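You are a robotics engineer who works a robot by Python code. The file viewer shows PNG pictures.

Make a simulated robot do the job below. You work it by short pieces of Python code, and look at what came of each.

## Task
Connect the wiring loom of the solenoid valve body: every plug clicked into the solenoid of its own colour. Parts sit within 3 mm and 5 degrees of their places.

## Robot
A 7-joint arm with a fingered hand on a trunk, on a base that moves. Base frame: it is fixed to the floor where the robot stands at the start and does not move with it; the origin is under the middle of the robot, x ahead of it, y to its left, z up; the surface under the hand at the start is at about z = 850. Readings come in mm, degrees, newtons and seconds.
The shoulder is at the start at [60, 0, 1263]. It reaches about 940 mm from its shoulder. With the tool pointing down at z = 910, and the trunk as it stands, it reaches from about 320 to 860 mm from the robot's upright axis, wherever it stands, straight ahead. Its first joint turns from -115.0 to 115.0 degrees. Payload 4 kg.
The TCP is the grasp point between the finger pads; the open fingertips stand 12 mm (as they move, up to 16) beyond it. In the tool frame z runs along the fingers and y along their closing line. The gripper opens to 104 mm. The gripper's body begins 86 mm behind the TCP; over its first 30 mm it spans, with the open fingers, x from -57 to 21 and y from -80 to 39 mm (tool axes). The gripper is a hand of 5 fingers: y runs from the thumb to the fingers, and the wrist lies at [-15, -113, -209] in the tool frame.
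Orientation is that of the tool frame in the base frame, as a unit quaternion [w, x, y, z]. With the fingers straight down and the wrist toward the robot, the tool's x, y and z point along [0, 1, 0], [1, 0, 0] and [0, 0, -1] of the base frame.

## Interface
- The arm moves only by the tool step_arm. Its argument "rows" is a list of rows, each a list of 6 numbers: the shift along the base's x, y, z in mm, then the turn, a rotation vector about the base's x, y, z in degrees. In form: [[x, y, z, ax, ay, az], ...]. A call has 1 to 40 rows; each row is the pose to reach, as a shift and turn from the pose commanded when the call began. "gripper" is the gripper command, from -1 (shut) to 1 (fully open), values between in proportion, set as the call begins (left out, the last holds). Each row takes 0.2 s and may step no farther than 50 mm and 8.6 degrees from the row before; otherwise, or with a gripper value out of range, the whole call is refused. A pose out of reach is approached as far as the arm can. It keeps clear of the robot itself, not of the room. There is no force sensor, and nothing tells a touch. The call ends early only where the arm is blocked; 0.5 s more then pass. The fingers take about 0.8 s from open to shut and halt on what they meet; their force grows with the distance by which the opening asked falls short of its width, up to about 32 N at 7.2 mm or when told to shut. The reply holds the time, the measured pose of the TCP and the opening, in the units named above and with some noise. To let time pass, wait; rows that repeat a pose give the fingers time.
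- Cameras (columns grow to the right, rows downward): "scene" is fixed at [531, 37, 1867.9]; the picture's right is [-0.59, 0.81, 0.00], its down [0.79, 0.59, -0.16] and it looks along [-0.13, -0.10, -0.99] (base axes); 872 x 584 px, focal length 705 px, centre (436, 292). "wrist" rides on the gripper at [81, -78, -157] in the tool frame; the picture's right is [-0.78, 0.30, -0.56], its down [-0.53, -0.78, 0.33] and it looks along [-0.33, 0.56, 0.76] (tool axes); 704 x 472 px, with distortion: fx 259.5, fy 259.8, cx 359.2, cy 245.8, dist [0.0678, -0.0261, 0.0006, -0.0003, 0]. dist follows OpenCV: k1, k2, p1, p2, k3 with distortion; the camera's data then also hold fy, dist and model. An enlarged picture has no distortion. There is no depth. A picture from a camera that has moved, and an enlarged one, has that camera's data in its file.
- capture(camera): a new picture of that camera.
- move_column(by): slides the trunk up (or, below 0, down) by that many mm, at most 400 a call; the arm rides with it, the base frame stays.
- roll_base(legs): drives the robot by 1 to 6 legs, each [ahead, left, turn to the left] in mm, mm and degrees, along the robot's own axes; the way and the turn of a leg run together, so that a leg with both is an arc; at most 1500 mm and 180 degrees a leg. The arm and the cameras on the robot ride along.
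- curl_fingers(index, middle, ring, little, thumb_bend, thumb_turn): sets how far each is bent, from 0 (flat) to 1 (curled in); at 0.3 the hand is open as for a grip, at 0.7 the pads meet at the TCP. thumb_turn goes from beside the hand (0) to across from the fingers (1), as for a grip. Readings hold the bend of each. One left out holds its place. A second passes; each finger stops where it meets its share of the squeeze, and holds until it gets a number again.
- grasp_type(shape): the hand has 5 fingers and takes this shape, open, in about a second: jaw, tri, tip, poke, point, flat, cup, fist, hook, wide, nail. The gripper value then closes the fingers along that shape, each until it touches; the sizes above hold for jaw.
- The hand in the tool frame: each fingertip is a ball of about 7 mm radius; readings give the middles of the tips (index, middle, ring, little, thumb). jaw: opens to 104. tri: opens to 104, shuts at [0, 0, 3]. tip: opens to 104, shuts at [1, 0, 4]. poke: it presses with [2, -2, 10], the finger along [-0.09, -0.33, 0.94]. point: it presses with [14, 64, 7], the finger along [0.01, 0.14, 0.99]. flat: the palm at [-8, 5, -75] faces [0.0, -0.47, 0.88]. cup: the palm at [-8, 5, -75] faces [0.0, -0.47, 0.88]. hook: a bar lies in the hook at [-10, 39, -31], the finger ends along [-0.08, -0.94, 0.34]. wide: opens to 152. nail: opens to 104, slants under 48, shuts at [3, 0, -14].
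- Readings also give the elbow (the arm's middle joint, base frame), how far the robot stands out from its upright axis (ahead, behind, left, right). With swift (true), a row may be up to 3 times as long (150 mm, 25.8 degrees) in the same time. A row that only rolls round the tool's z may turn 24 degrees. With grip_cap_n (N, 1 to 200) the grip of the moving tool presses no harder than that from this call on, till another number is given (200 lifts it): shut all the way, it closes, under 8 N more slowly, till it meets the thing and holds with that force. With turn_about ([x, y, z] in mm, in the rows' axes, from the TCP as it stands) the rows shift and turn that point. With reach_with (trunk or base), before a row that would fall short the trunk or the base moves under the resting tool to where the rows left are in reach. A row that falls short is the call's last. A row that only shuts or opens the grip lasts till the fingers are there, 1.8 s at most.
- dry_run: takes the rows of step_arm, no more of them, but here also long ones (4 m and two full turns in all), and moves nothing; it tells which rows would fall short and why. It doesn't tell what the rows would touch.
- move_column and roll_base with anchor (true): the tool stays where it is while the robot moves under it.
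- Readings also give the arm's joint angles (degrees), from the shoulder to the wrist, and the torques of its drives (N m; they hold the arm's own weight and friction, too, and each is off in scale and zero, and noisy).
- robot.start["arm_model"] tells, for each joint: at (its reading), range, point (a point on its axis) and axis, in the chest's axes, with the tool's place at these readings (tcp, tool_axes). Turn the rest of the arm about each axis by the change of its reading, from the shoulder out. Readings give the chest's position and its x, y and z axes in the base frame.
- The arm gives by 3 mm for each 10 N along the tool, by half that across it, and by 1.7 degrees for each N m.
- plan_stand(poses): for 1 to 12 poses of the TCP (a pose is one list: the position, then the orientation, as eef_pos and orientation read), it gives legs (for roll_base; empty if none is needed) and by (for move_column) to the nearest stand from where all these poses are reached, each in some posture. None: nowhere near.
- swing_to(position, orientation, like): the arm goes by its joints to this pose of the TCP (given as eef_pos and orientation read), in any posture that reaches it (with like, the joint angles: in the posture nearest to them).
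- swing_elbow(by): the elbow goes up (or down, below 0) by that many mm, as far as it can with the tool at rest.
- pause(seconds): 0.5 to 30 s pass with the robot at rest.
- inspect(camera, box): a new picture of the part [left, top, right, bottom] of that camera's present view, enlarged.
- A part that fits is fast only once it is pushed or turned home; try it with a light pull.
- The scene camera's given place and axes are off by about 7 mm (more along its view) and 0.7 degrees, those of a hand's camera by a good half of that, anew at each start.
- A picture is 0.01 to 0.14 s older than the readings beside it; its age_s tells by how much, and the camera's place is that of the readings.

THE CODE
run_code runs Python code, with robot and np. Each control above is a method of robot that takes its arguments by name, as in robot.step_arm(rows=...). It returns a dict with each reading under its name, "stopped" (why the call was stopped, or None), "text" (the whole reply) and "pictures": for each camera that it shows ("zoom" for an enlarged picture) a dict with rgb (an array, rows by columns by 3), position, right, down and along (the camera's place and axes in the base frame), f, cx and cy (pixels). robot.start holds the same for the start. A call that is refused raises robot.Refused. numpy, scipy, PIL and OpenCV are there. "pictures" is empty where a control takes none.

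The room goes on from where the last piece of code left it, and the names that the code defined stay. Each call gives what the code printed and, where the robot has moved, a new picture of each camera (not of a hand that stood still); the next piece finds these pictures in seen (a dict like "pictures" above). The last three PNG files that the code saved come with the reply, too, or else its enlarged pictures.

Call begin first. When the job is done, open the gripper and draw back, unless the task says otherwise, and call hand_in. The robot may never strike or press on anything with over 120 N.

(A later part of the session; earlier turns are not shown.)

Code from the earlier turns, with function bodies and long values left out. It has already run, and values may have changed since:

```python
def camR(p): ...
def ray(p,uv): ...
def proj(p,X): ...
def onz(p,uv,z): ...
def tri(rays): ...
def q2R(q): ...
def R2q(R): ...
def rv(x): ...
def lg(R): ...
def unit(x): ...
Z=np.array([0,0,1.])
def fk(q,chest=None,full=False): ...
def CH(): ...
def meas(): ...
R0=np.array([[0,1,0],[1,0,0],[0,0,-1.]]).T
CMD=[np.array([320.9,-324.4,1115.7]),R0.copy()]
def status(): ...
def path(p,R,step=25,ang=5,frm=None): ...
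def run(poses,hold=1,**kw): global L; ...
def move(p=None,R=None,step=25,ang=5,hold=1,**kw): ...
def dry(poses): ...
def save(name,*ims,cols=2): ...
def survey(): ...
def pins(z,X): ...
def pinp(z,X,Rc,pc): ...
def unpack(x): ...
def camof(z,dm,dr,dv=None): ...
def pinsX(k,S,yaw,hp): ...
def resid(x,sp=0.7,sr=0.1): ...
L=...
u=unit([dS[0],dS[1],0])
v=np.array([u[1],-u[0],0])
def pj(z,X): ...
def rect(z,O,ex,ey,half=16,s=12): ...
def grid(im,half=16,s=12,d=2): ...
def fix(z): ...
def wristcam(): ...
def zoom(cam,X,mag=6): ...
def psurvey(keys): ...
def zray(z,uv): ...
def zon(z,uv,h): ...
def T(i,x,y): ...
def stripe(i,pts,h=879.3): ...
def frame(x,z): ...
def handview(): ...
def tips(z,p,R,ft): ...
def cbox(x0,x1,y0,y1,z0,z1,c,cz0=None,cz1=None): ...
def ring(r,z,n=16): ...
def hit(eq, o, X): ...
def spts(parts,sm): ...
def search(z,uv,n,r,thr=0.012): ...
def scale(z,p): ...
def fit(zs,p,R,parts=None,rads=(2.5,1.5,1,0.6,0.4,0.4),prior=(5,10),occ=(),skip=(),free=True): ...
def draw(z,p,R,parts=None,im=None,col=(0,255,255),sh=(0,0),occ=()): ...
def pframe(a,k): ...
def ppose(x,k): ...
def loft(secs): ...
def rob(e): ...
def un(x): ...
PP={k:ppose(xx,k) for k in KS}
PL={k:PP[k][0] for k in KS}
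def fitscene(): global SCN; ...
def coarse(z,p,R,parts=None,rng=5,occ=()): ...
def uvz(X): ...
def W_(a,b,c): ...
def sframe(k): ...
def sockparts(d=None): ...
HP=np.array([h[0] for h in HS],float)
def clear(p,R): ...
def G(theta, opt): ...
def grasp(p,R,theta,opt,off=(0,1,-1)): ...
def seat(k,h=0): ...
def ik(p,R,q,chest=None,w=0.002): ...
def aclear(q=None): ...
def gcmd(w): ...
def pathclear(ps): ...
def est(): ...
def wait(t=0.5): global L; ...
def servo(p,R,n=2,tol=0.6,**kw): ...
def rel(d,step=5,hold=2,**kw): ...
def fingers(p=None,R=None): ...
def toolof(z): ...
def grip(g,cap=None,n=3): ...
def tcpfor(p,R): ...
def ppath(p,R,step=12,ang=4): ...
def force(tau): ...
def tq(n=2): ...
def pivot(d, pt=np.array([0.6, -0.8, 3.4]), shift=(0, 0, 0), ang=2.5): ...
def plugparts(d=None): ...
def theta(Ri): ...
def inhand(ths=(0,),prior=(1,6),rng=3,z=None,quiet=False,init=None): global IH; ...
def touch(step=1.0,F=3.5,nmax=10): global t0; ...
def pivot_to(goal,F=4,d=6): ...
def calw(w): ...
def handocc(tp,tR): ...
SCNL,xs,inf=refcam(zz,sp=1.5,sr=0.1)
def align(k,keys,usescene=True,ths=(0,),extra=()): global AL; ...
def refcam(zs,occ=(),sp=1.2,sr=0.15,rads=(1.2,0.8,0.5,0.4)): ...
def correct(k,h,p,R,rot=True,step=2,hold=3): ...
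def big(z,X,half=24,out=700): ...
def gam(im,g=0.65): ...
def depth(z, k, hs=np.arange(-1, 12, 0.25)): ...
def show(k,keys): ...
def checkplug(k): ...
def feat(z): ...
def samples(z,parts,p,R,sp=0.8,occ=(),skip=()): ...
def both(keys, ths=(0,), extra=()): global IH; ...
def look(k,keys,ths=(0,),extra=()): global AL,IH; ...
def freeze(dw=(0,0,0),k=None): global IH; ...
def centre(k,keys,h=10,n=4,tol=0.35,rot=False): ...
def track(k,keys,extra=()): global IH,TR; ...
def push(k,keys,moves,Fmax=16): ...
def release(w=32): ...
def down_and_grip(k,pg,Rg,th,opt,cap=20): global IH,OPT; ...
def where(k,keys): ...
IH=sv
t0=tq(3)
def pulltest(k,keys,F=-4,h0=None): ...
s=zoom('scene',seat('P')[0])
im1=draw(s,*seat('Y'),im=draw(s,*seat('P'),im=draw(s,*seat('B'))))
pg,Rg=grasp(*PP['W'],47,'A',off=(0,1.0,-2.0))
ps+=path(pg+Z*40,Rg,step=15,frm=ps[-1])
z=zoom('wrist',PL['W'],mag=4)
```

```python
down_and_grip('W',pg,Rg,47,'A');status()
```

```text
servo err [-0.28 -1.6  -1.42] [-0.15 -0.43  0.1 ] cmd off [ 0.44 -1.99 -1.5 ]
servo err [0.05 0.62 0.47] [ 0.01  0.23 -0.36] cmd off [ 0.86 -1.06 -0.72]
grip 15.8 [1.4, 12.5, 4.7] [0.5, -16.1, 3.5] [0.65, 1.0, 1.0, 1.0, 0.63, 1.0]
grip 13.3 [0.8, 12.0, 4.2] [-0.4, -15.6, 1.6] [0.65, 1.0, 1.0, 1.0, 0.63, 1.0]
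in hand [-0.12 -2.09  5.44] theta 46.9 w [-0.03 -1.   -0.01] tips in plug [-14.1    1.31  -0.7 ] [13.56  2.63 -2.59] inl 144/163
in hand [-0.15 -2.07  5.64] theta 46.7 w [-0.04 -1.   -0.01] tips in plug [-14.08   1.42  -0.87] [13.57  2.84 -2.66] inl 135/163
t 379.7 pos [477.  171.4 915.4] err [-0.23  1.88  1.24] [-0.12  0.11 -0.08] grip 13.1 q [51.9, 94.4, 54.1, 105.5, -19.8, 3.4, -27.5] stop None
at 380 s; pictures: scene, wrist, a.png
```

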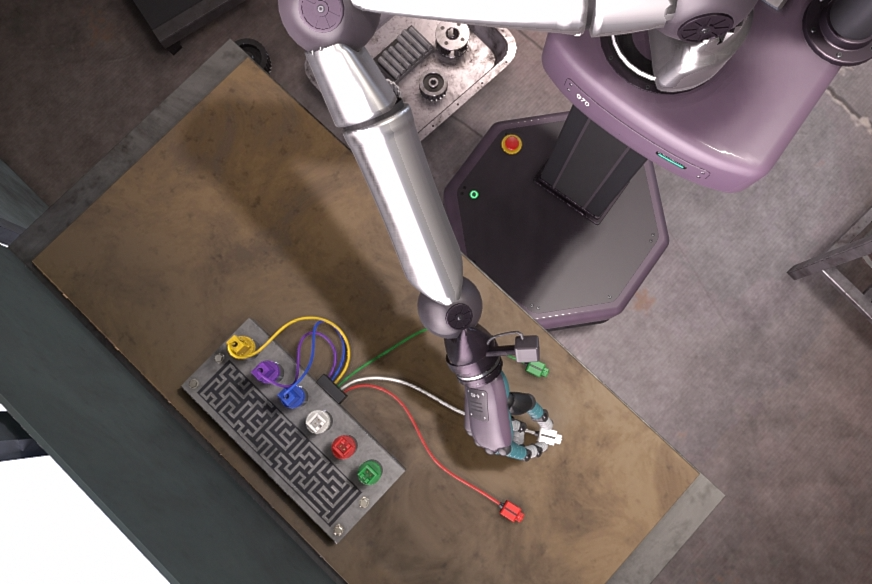

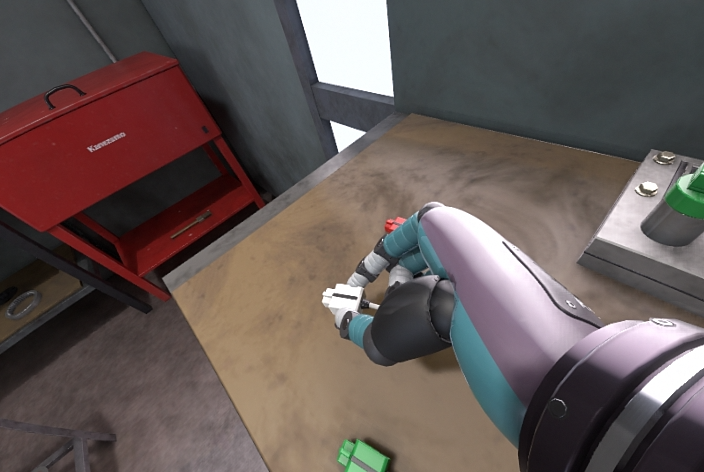

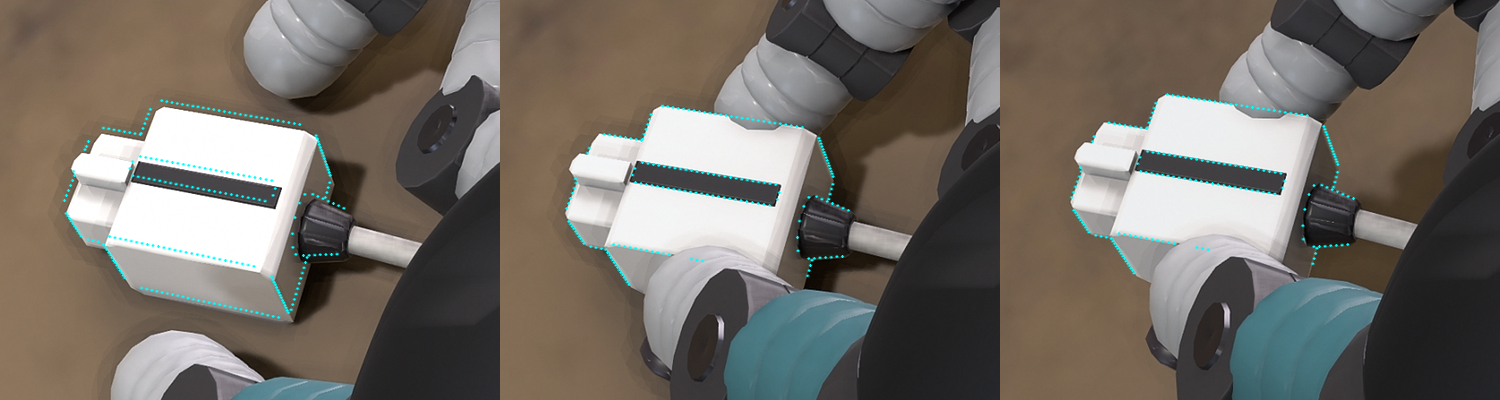

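```python
ps=ppath(W_(170,-130,990),seat('W')[1]);print(pathclear(ps),dry(ps[::2]+[tcpfor(*seat('W',25)),tcpfor(*seat('W',-10))]).split('fingertips')[0])
run(ps,hold=0);status();print(aclear())
ps=ppath(seat('W',28)[0]-25*v+25*u,seat('W')[1]);print(pathclear(ps),dry(ps).split('fingertips')[0])
run(ps,hold=2);status();print(aclear())
z=inhand(ths=(-4,0,4));s=zoom('scene',z['plug'][0],mag=4);s['Rc'],s['pc']=SCNL
save('a',z['im'],draw(s,*z['plug']))
```

```text
{'panel': (232, 3), 'table': (54, 2), 'body': 98, 'sock': (109, 2)} every row is in reach

t 386.0 pos [527.   89.8 993.6] err [-0.93  2.62 -0.47] [-0.23  0.09  0.04] grip 13.0 q [-82.6, 95.5, -76.5, 99.9, 50.5, 35.8, 4.3] stop None
forearm panel 352 table 244
{'panel': (127, 3), 'table': (129, 2), 'body': 88, 'sock': (34, 0)} every row is in reach

t 389.3 pos [616.1 -45.6 996.1] err [0.15 1.6  1.11] [-0.23  0.09  0.04] grip 12.3 q [-57.9, 91.4, -71.8, 93.1, 56.6, 20.4, -13.7] stop None
forearm panel 246 table 247
in hand [ 0.33 -2.26  6.62] theta 45.5 w [ 0.03 -1.   -0.03] tips in plug [-14.16   2.63  -1.42] [12.3   3.5  -1.11] inl 136/152
at 389 s; pictures: scene, wrist, a.png
```

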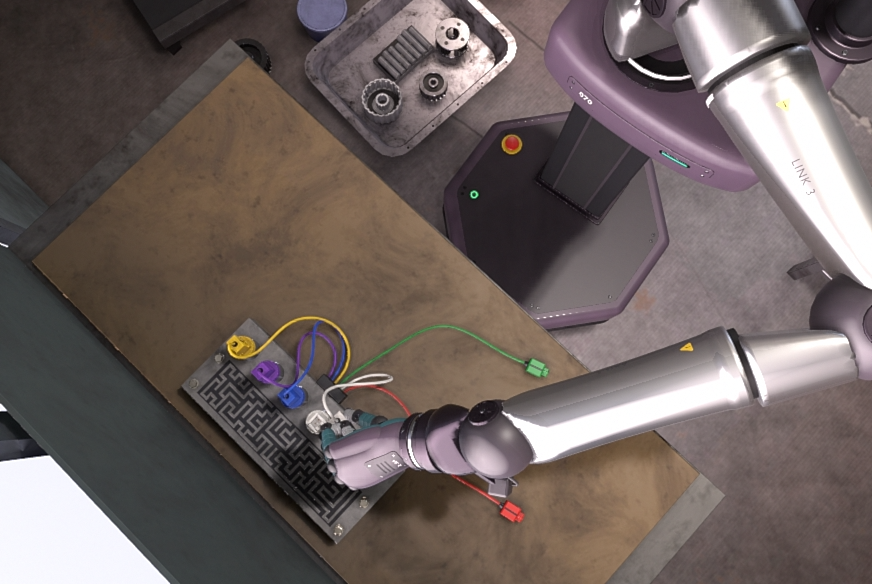

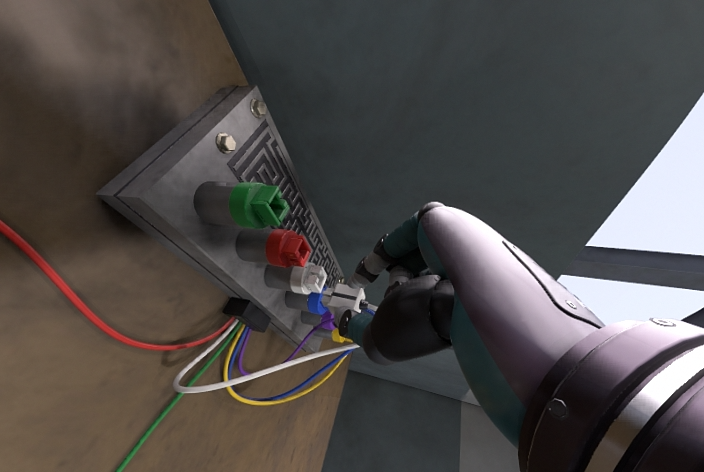

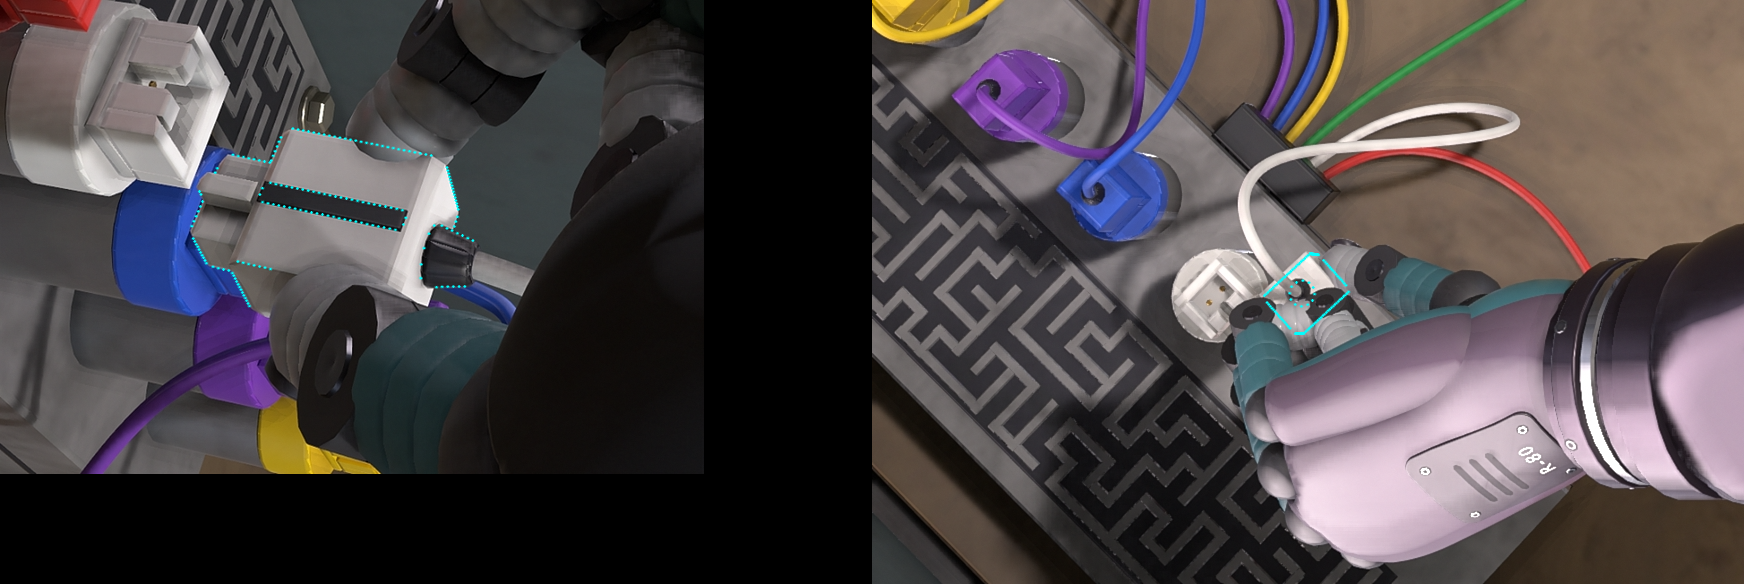

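```python
IH=(np.array([0.4,-1.9,5.8]),IH[1])
ps=ppath(*seat('W',24),step=8);print(pathclear(ps));run(ps,hold=0)
run(ppath(*seat('W',14),step=5),hold=3);status()
EX=[(seat(k)[0],15) for k in 'BPY']
p,R=look('W','WRG',extra=EX)
```

```text
{'panel': (103, 3), 'table': (125, 2), 'body': 85, 'sock': (30, 1)}
t 392.0 pos [636.  -75.2 981.2] err [-1.14  0.13 -0.14] [-0.03 -0.14  0.1 ] grip 12.4 q [-50.9, 89.0, -67.0, 90.0, 55.9, 14.0, -20.8] stop None
in hand [-0.45 -2.15  6.37] theta 46.3 w [-0.05 -1.   -0.04] tips in plug [-14.52   2.39  -0.93] [12.44  3.56 -2.56] inl 135/156
cam corr [-0.41 -0.84  0.41  0.11 -0.01  0.09] 359/385
wrist centre(w,k,up) [ 1.37 -1.36 13.94] tip [ 2.48 -1.7 ] rot(w,k,a) [ 0.93  3.35 -2.61]
scene centre(w,k,up) [ 1.06 -2.15 14.  ] tip [ 1.94 -2.61] rot(w,k,a) [ 1.36  2.66 -2.32]
   inl 62 83
at 392 s; pictures: scene, wrist, a.png
```

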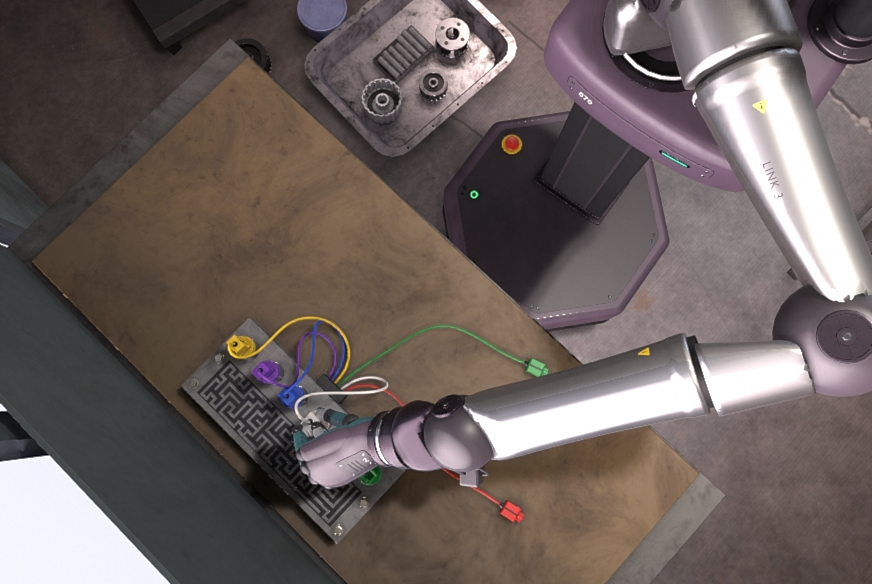

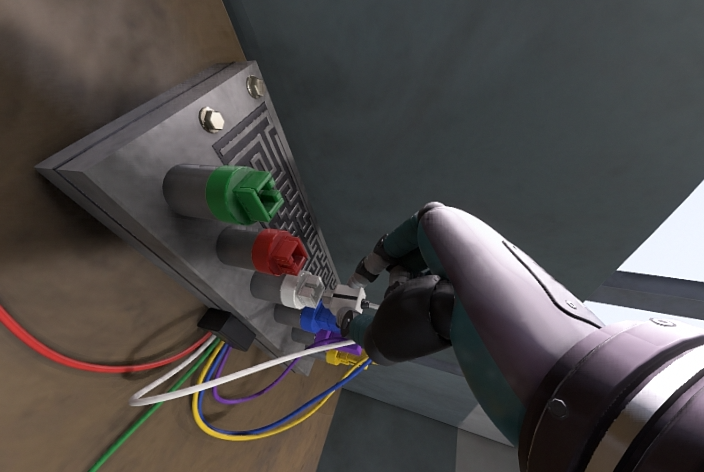

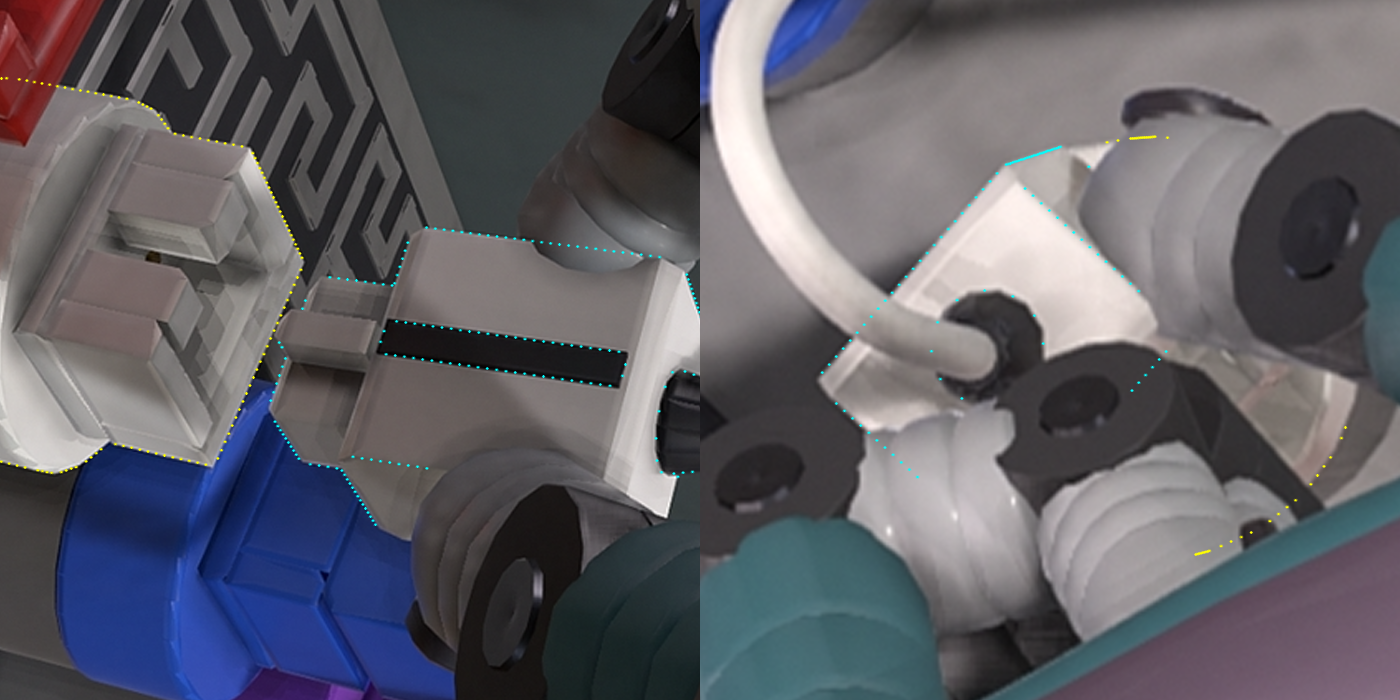

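```python
freeze((-0.3,-0.7,-0.2),'W')
z=centre('W','WRG',h=10.5,rot=True)
sv=IH;p,R=look('W','WRG',extra=EX);IH=sv
```

```text
centre [ 1.06 -2.07 13.73] tip [ 2.16 -2.41] rot [ 0.93  3.34 -2.62] 360/385
centre [-0.56  0.13 10.81] tip [-0.52  0.1 ] rot [ 0.09  0.13 -0.26] 346/372
centre [ 0.13  0.05 10.05] tip [ 0.18 -0.02] rot [0.19 0.16 0.27] 343/368
in hand [-0.43 -2.44  6.55] theta 46.5 w [ 0.   -1.   -0.03] tips in plug [-14.73   3.48  -1.67] [12.15  2.7  -1.26] inl 128/156
cam corr [-0.66 -1.3  -0.12  0.07 -0.01  0.07] 342/367
wrist centre(w,k,up) [ 0.69  0.64 10.07] tip [-0.09  0.51] rot(w,k,a) [ 0.33 -2.35  1.73]
scene centre(w,k,up) [ 0.38 -0.08 10.11] tip [-0.59 -0.4 ] rot(w,k,a) [ 0.9  -2.94  2.3 ]
   inl 23 65
at 394 s; pictures: scene, wrist, a.png
```

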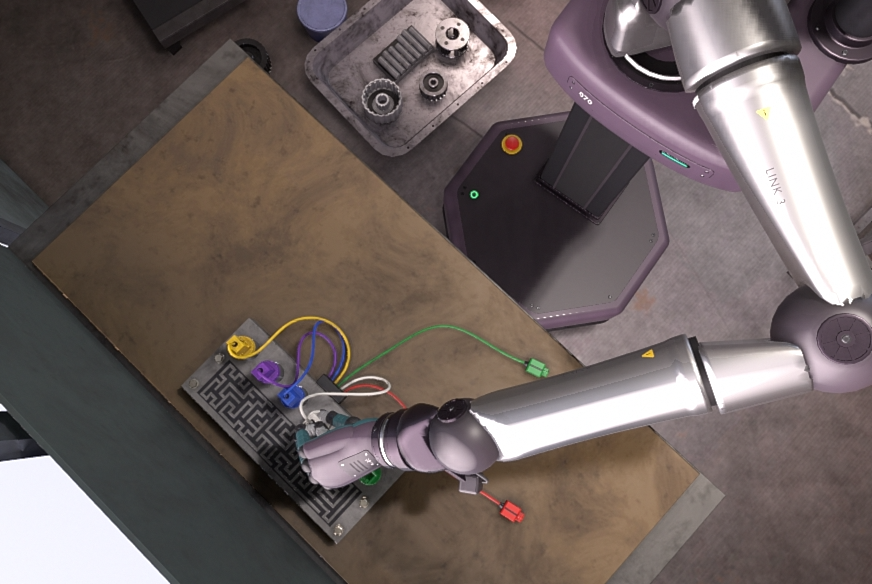

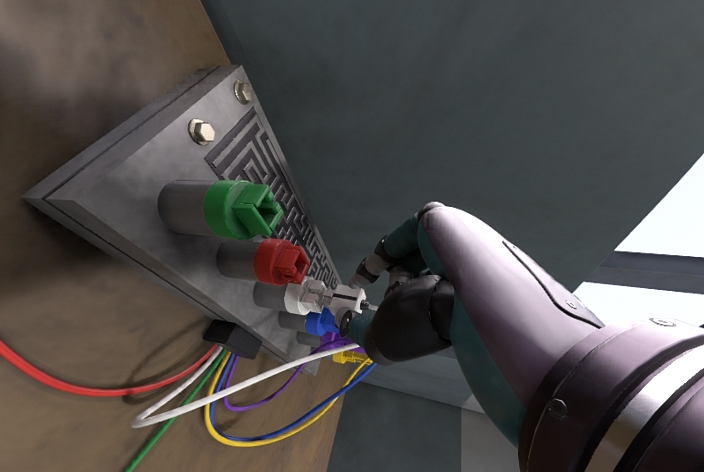

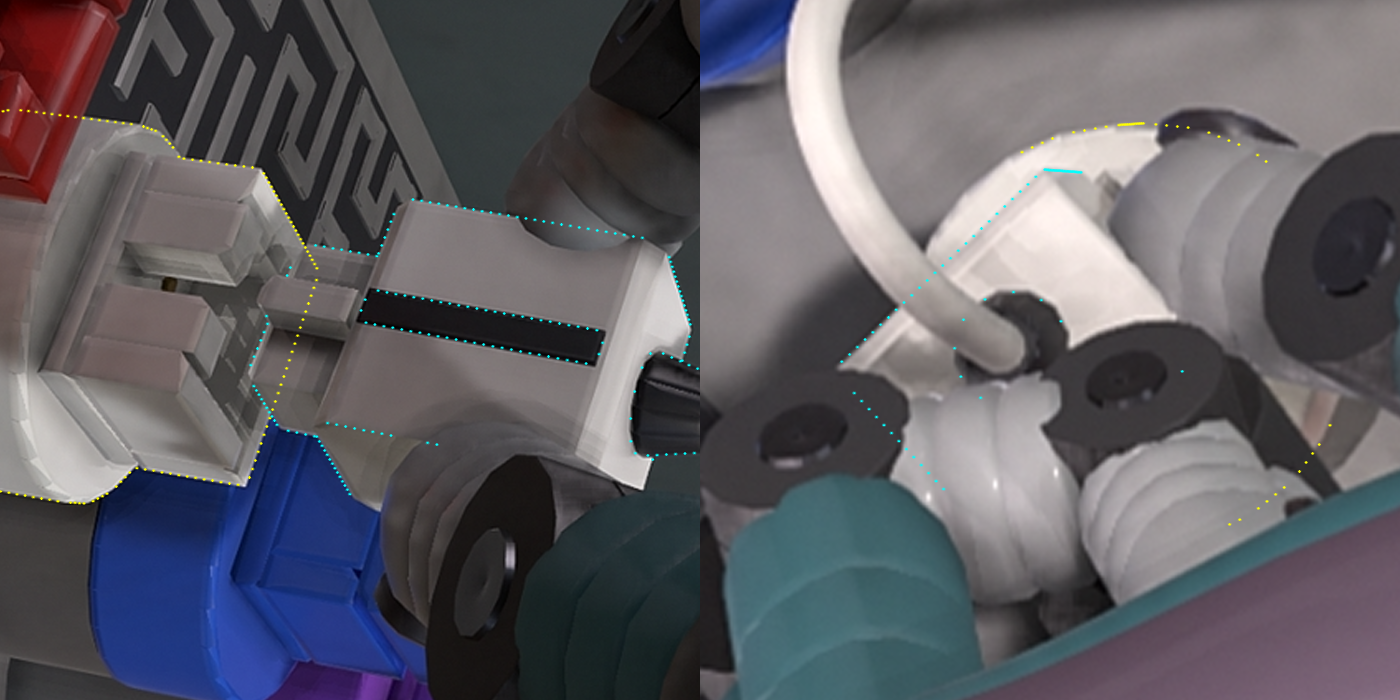

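```python
t0=tq(3);TR=seat('W',9)
z=push('W','WRG',[(0,0,-1.5)]*6,Fmax=7)
```

```text
plug [1.11 0.32 8.48] tip [0.39 0.41] rot [-0.3 -2.2  1.7] inl 121/155 | hand [ 0.61 -0.1   8.48] F [ 0.  -0.1  0.6] (7.75, -0.5, 0.09)
plug [0.88 0.37 8.14] tip [0.4  0.54] rot [-0.5 -1.4  1.3] inl 121/158 | hand [ 0.02 -0.17  8.04] F [1.8 0.4 1.9] (7.75, -0.5, 0.14)
plug [0.5  0.77 6.97] tip [0.26 0.37] rot [ 1.2 -0.7  0.4] inl 119/155 | hand [-0.22  0.72  6.39] F [0.9 0.2 3.3] (6.75, -0.25, 0.24)
plug [0.35 0.69 6.73] tip [0.21 0.33] rot [ 1.1 -0.4 -0. ] inl 116/154 | hand [-0.18  0.64  6.11] F [ 0.2 -0.1  3.3] (6.5, 0, 0.24)
plug [-0.16  0.57  6.36] tip [0.19 0.51] rot [ 0.2  1.  -0.8] inl 120/157 | hand [-0.82  0.38  5.43] F [1.5 0.8 5.8] (6.25, 0.5, 0.23)
plug [0.07 1.16 5.96] tip [0.29 0.54] rot [ 1.9  0.7 -0.3] inl 121/155 | hand [-0.61  1.02  4.94] F [1.5 0.2 7.1] (5.75, 0.5, 0.19)
at 403 s; pictures: scene, wrist, a.png
```

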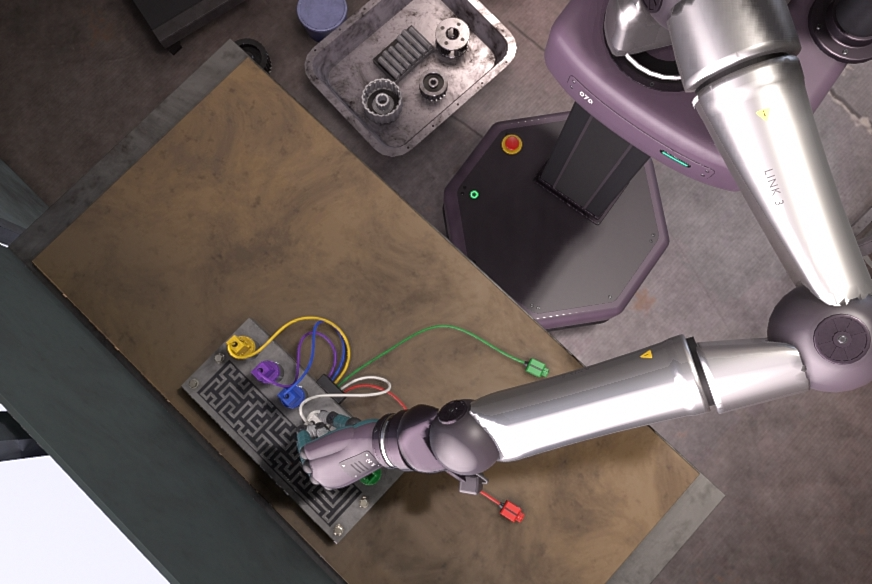

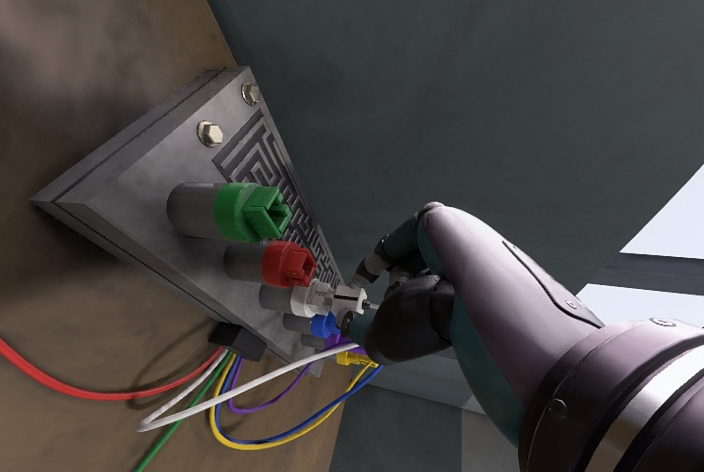

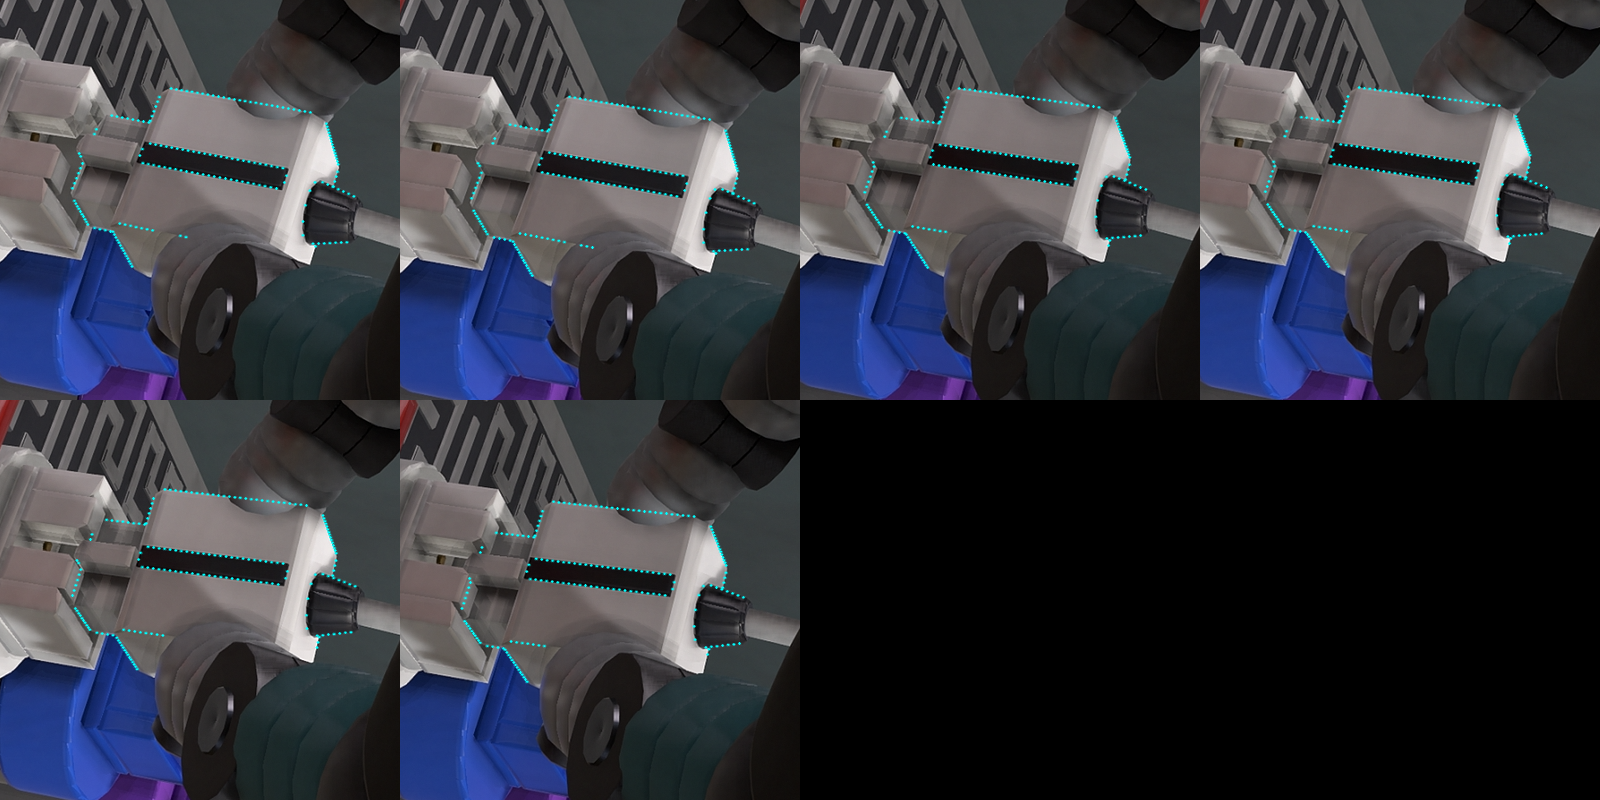

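```python
def push2(k,keys,n=12,Fmax=17.5,first=(0,0)):
    Rs=seat(k)[1];ims=[];m=np.array([first[0],first[1],-1.5])
    for i in range(n):
        rel(Rs@(m*[1,1,-1]),hold=2);f=force(tq(2)-t0);z=track(k,keys)
        print(z['txt2'],'F',((Rs.T@f)*[1,1,-1]).round(1));ims.append(z['im'])
        r=lg(Rs.T@z['plug2'][1]);m=np.array([np.clip(r[1]*0.15,-0.4,0.4)*(abs(r[1])>1.5),np.clip(-r[0]*0.25,-0.8,0.8)*(abs(r[0])>1),-1.5])
        if f[2]>Fmax or abs(r).max()>8: break
    save('a',*[i[40:440,130:530] for i in ims[-8:]],cols=4);return z
z=push2('W','WRG',first=(0.2,-0.5))
```

```text
plug [-0.08  0.58  5.17] tip [0.06 0.23] rot [ 1.1  0.4 -0.4] inl 115/155 | hand [-0.64  0.52  4.16] F [1.9 0.5 9.1]
plug [0.17 0.43 4.51] tip [0.17 0.39] rot [ 0.1 -0.   0.2] inl 114/155 | hand [-0.49  0.07  3.52] F [ 2.3  1.  10.8]
plug [0.29 0.38 4.08] tip [0.25 0.55] rot [-0.5 -0.1 -0. ] inl 114/155 | hand [-0.43 -0.09  2.86] F [ 2.   0.7 12.5]
plug [0.59 0.32 0.52] tip [0.18 0.58] rot [-0.8 -1.2  0.7] inl 108/153 | hand [-0.18 -0.35 -0.17] F [ 3.2  1.4 10.1]
plug [0.41 0.17 0.26] tip [0.08 0.2 ] rot [-0.1 -1.   0.9] inl 106/154 | hand [-0.24 -0.22 -0.46] F [ 3.5  0.9 11.6]
plug [0.28 0.32 0.2 ] tip [0.08 0.23] rot [ 0.3 -0.6  0.7] inl 104/151 | hand [-0.23  0.2  -0.87] F [ 1.9 -0.4 13.4]
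plug [0.2  0.26 0.14] tip [0.13 0.24] rot [ 0.1 -0.2  0.5] inl 105/154 | hand [-0.37  0.19 -1.31] F [ 2.6  0.2 15.2]
plug [0.09 0.5  0.14] tip [0.28 0.57] rot [-0.2  0.6 -0.6] inl 108/162 | hand [-0.68  0.19 -2.17] F [ 1.4  1.2 16. ]
plug [-0.05  0.88  0.14] tip [0.27 0.85] rot [ 0.1  1.  -2.3] inl 107/163 | hand [-0.97  0.78 -3.19] F [ 1.9  1.1 16.9]
plug [-0.17  0.69  0.2 ] tip [0.17 0.59] rot [ 0.3  1.  -2.8] inl 102/159 | hand [-0.93  1.25 -4.18] F [ 1.5  1.7 18.8]
at 415 s; pictures: scene, wrist, a.png
```

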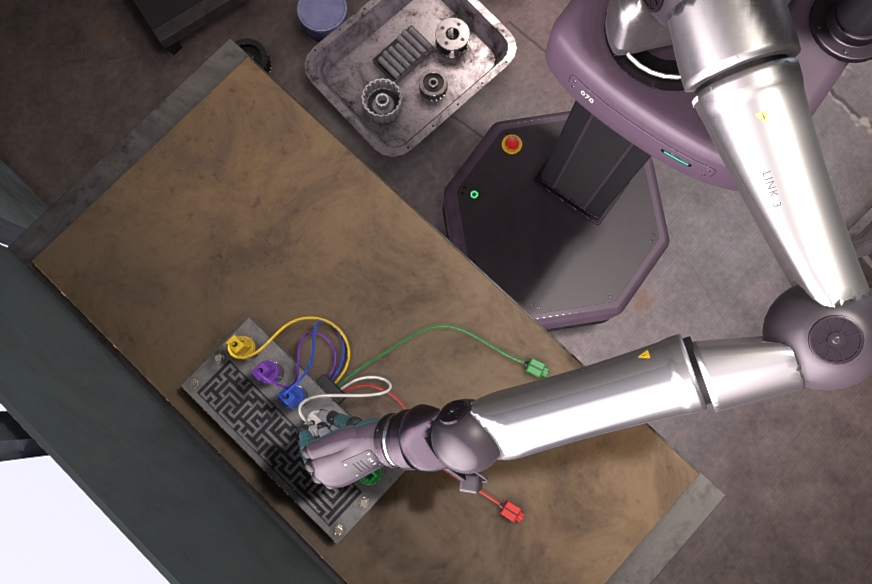

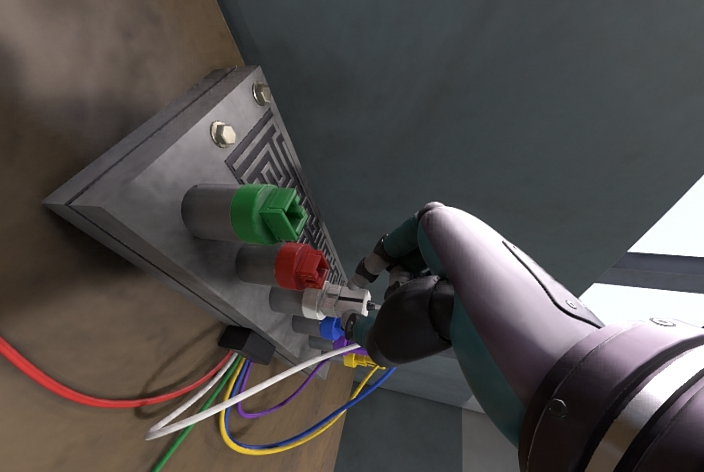

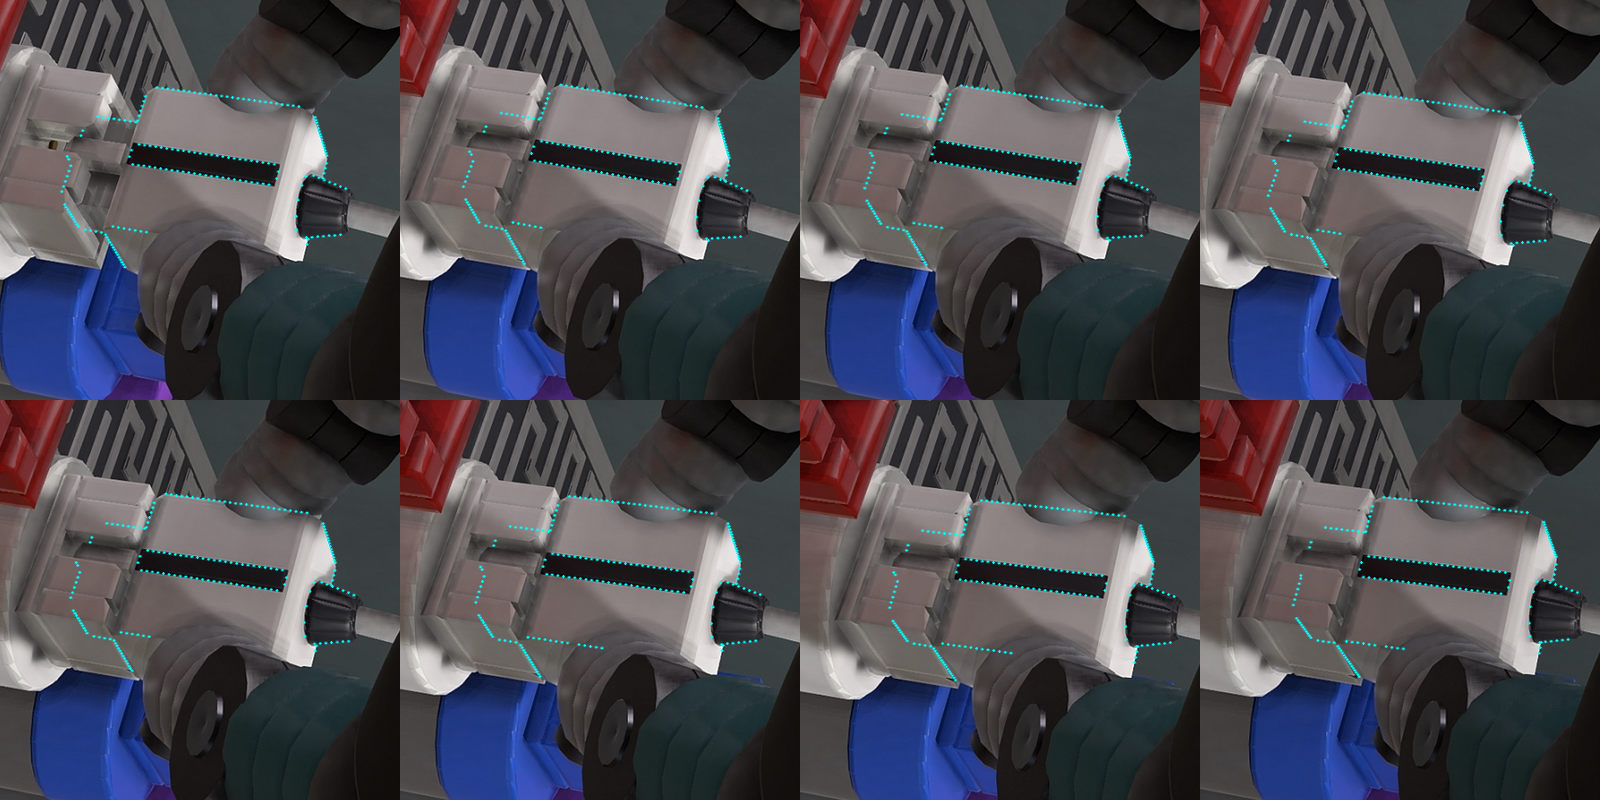

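```python
pulltest('W','WRG')
release(30);z=track('W','WRG');print(z['txt2'])
rel(-30*CMD[1][:,2],step=5,hold=0);rel(-30*CMD[1][:,2]+Z*10,step=12);status()
z=zoom('wrist',seat('B')[0],mag=5);save('b',z)
```

```text
plug [-0.02  0.88  0.21] tip [0.18 0.86] rot [ 0.   0.6 -3.3] inl 105/162 | hand [-0.93  0.81 -2.83] F [0.9 1.  8.9]
plug [0.08 0.64 0.26] tip [0.08 0.68] rot [-0.1 -0.  -3. ] inl 104/157 | hand [-0.46  0.45 -1.54] F [-3.1  0.7 -0.5]
plug [0.09 0.61 0.29] tip [0.11 0.72] rot [-0.3  0.  -3.1] inl 103/157 | hand [-0.41  0.32 -1.32] F [-3.7  1.8 -3.3]
plug [0.11 0.77 0.34] tip [0.25 0.89] rot [-0.4  0.4 -3. ] inl 104/164 | hand [-0.34  0.63 -1.47] F [-3.5  0.6 -3.4]
plug [0.12 0.71 0.42] tip [0.3  0.92] rot [-0.7  0.5 -3. ] inl 107/167 | hand [-0.18  0.38 -1.28] F [-4.1  2.  -5.5]
grip 27.4 [-0.2, 21.7, 3.5] [-1.0, -23.1, 3.0] [0.58, 0.93, 0.95, 0.96, 0.6, 1.0]
plug [0.23 0.47 0.5 ] tip [0.19 0.88] rot [-1.2 -0.1 -2.4] inl 161/217 | hand [-0.26 -0.28 -0.35]
t 430.5 pos [ 640.1  -30.8 1021.3] err [-0.55  2.16  0.88] [-0.28  0.09 -0.19] grip 27.5 q [-57.7, 89.6, -75.7, 89.8, 52.2, 24.1, -10.9] stop None
at 431 s; pictures: scene, wrist, a.png, b.png
```

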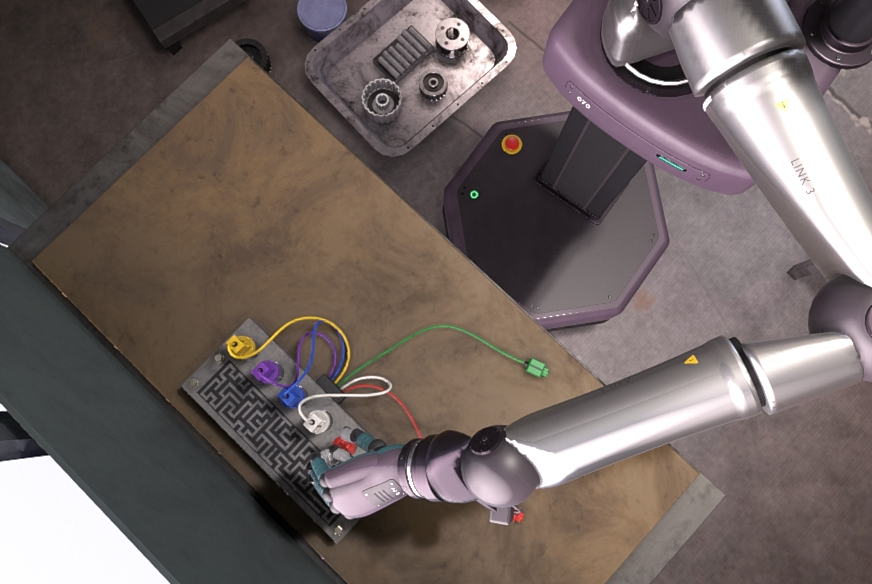

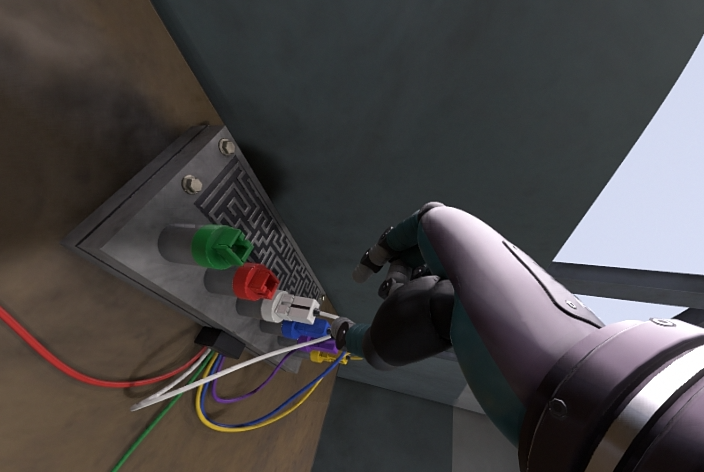

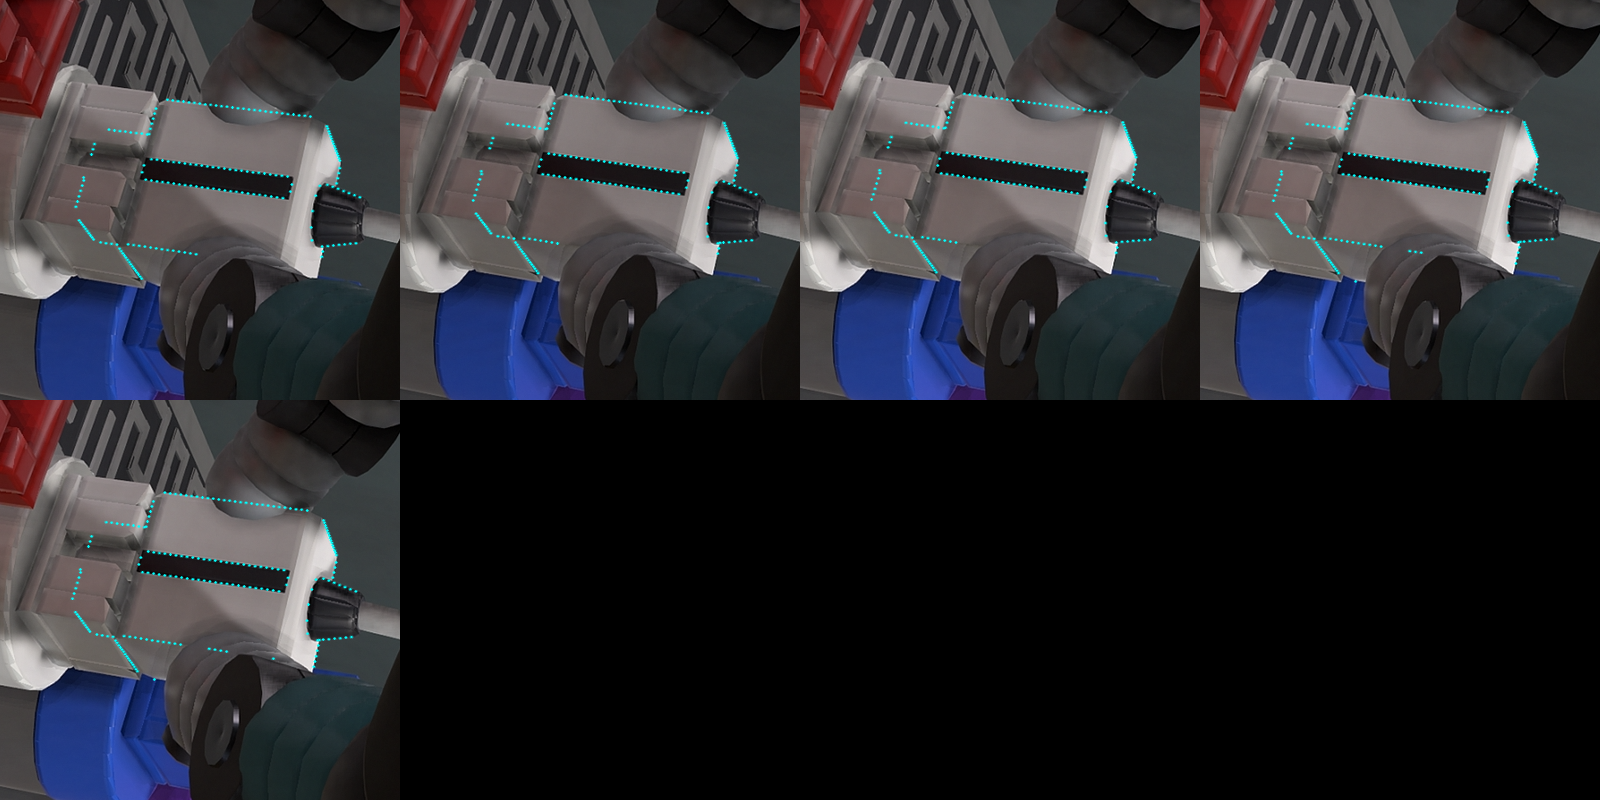

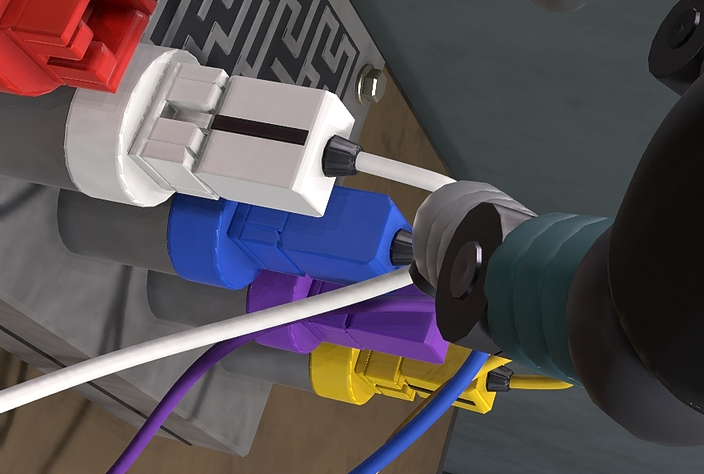

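```python
pg,Rg=grasp(*PP['R'],47,'A',off=(0,0.4,-2.0))
ps=path(W_(220,-100,1080),rv(lg(Rg@CMD[1].T)*0.5)@CMD[1]);ps+=path(pg+Z*130,Rg,frm=ps[-1]);ps+=path(pg+Z*40,Rg,step=15,frm=ps[-1])
print(pathclear(ps),clear(pg,Rg),dry(ps[::2]+[(pg,Rg)]).split('fingertips')[0]);print([uvz(pg+Rg@c).round() for c in HP[-6:]])
run(ps,hold=2,gripper=gcmd(34));status();print(aclear(),L['elbow'])
z=zoom('wrist',PL['R'],mag=4);s=zoom('scene',PL['R'],mag=4);save('b',draw(z,*PP['R']),draw(s,*PP['R']))
```

```text
{'panel': (116, 3), 'table': (50, 13), 'body': 51, 'sock': (66, 0)} {'panel': (183, 5), 'table': (10, 13), 'body': 35, 'sock': (66, 15)} every row is in reach

[array([195., -48., 900.]), array([177., -75., 912.]), array([193., -88., 938.]), array([ 151., -133.,  968.]), array([ 103., -165., 1006.]), array([ 205., -158., 1052.])]
t 436.3 pos [582.5 195.5 915.8] err [-0.65  3.    1.52] [-0.07 -0.04 -0.14] grip 30.8 q [-17.4, 71.0, -16.9, 95.6, 131.9, 57.4, -94.0] stop None
forearm panel 273 table 141 [373.8, 97.1, 1374.2]
at 436 s; pictures: scene, wrist, b.png
```

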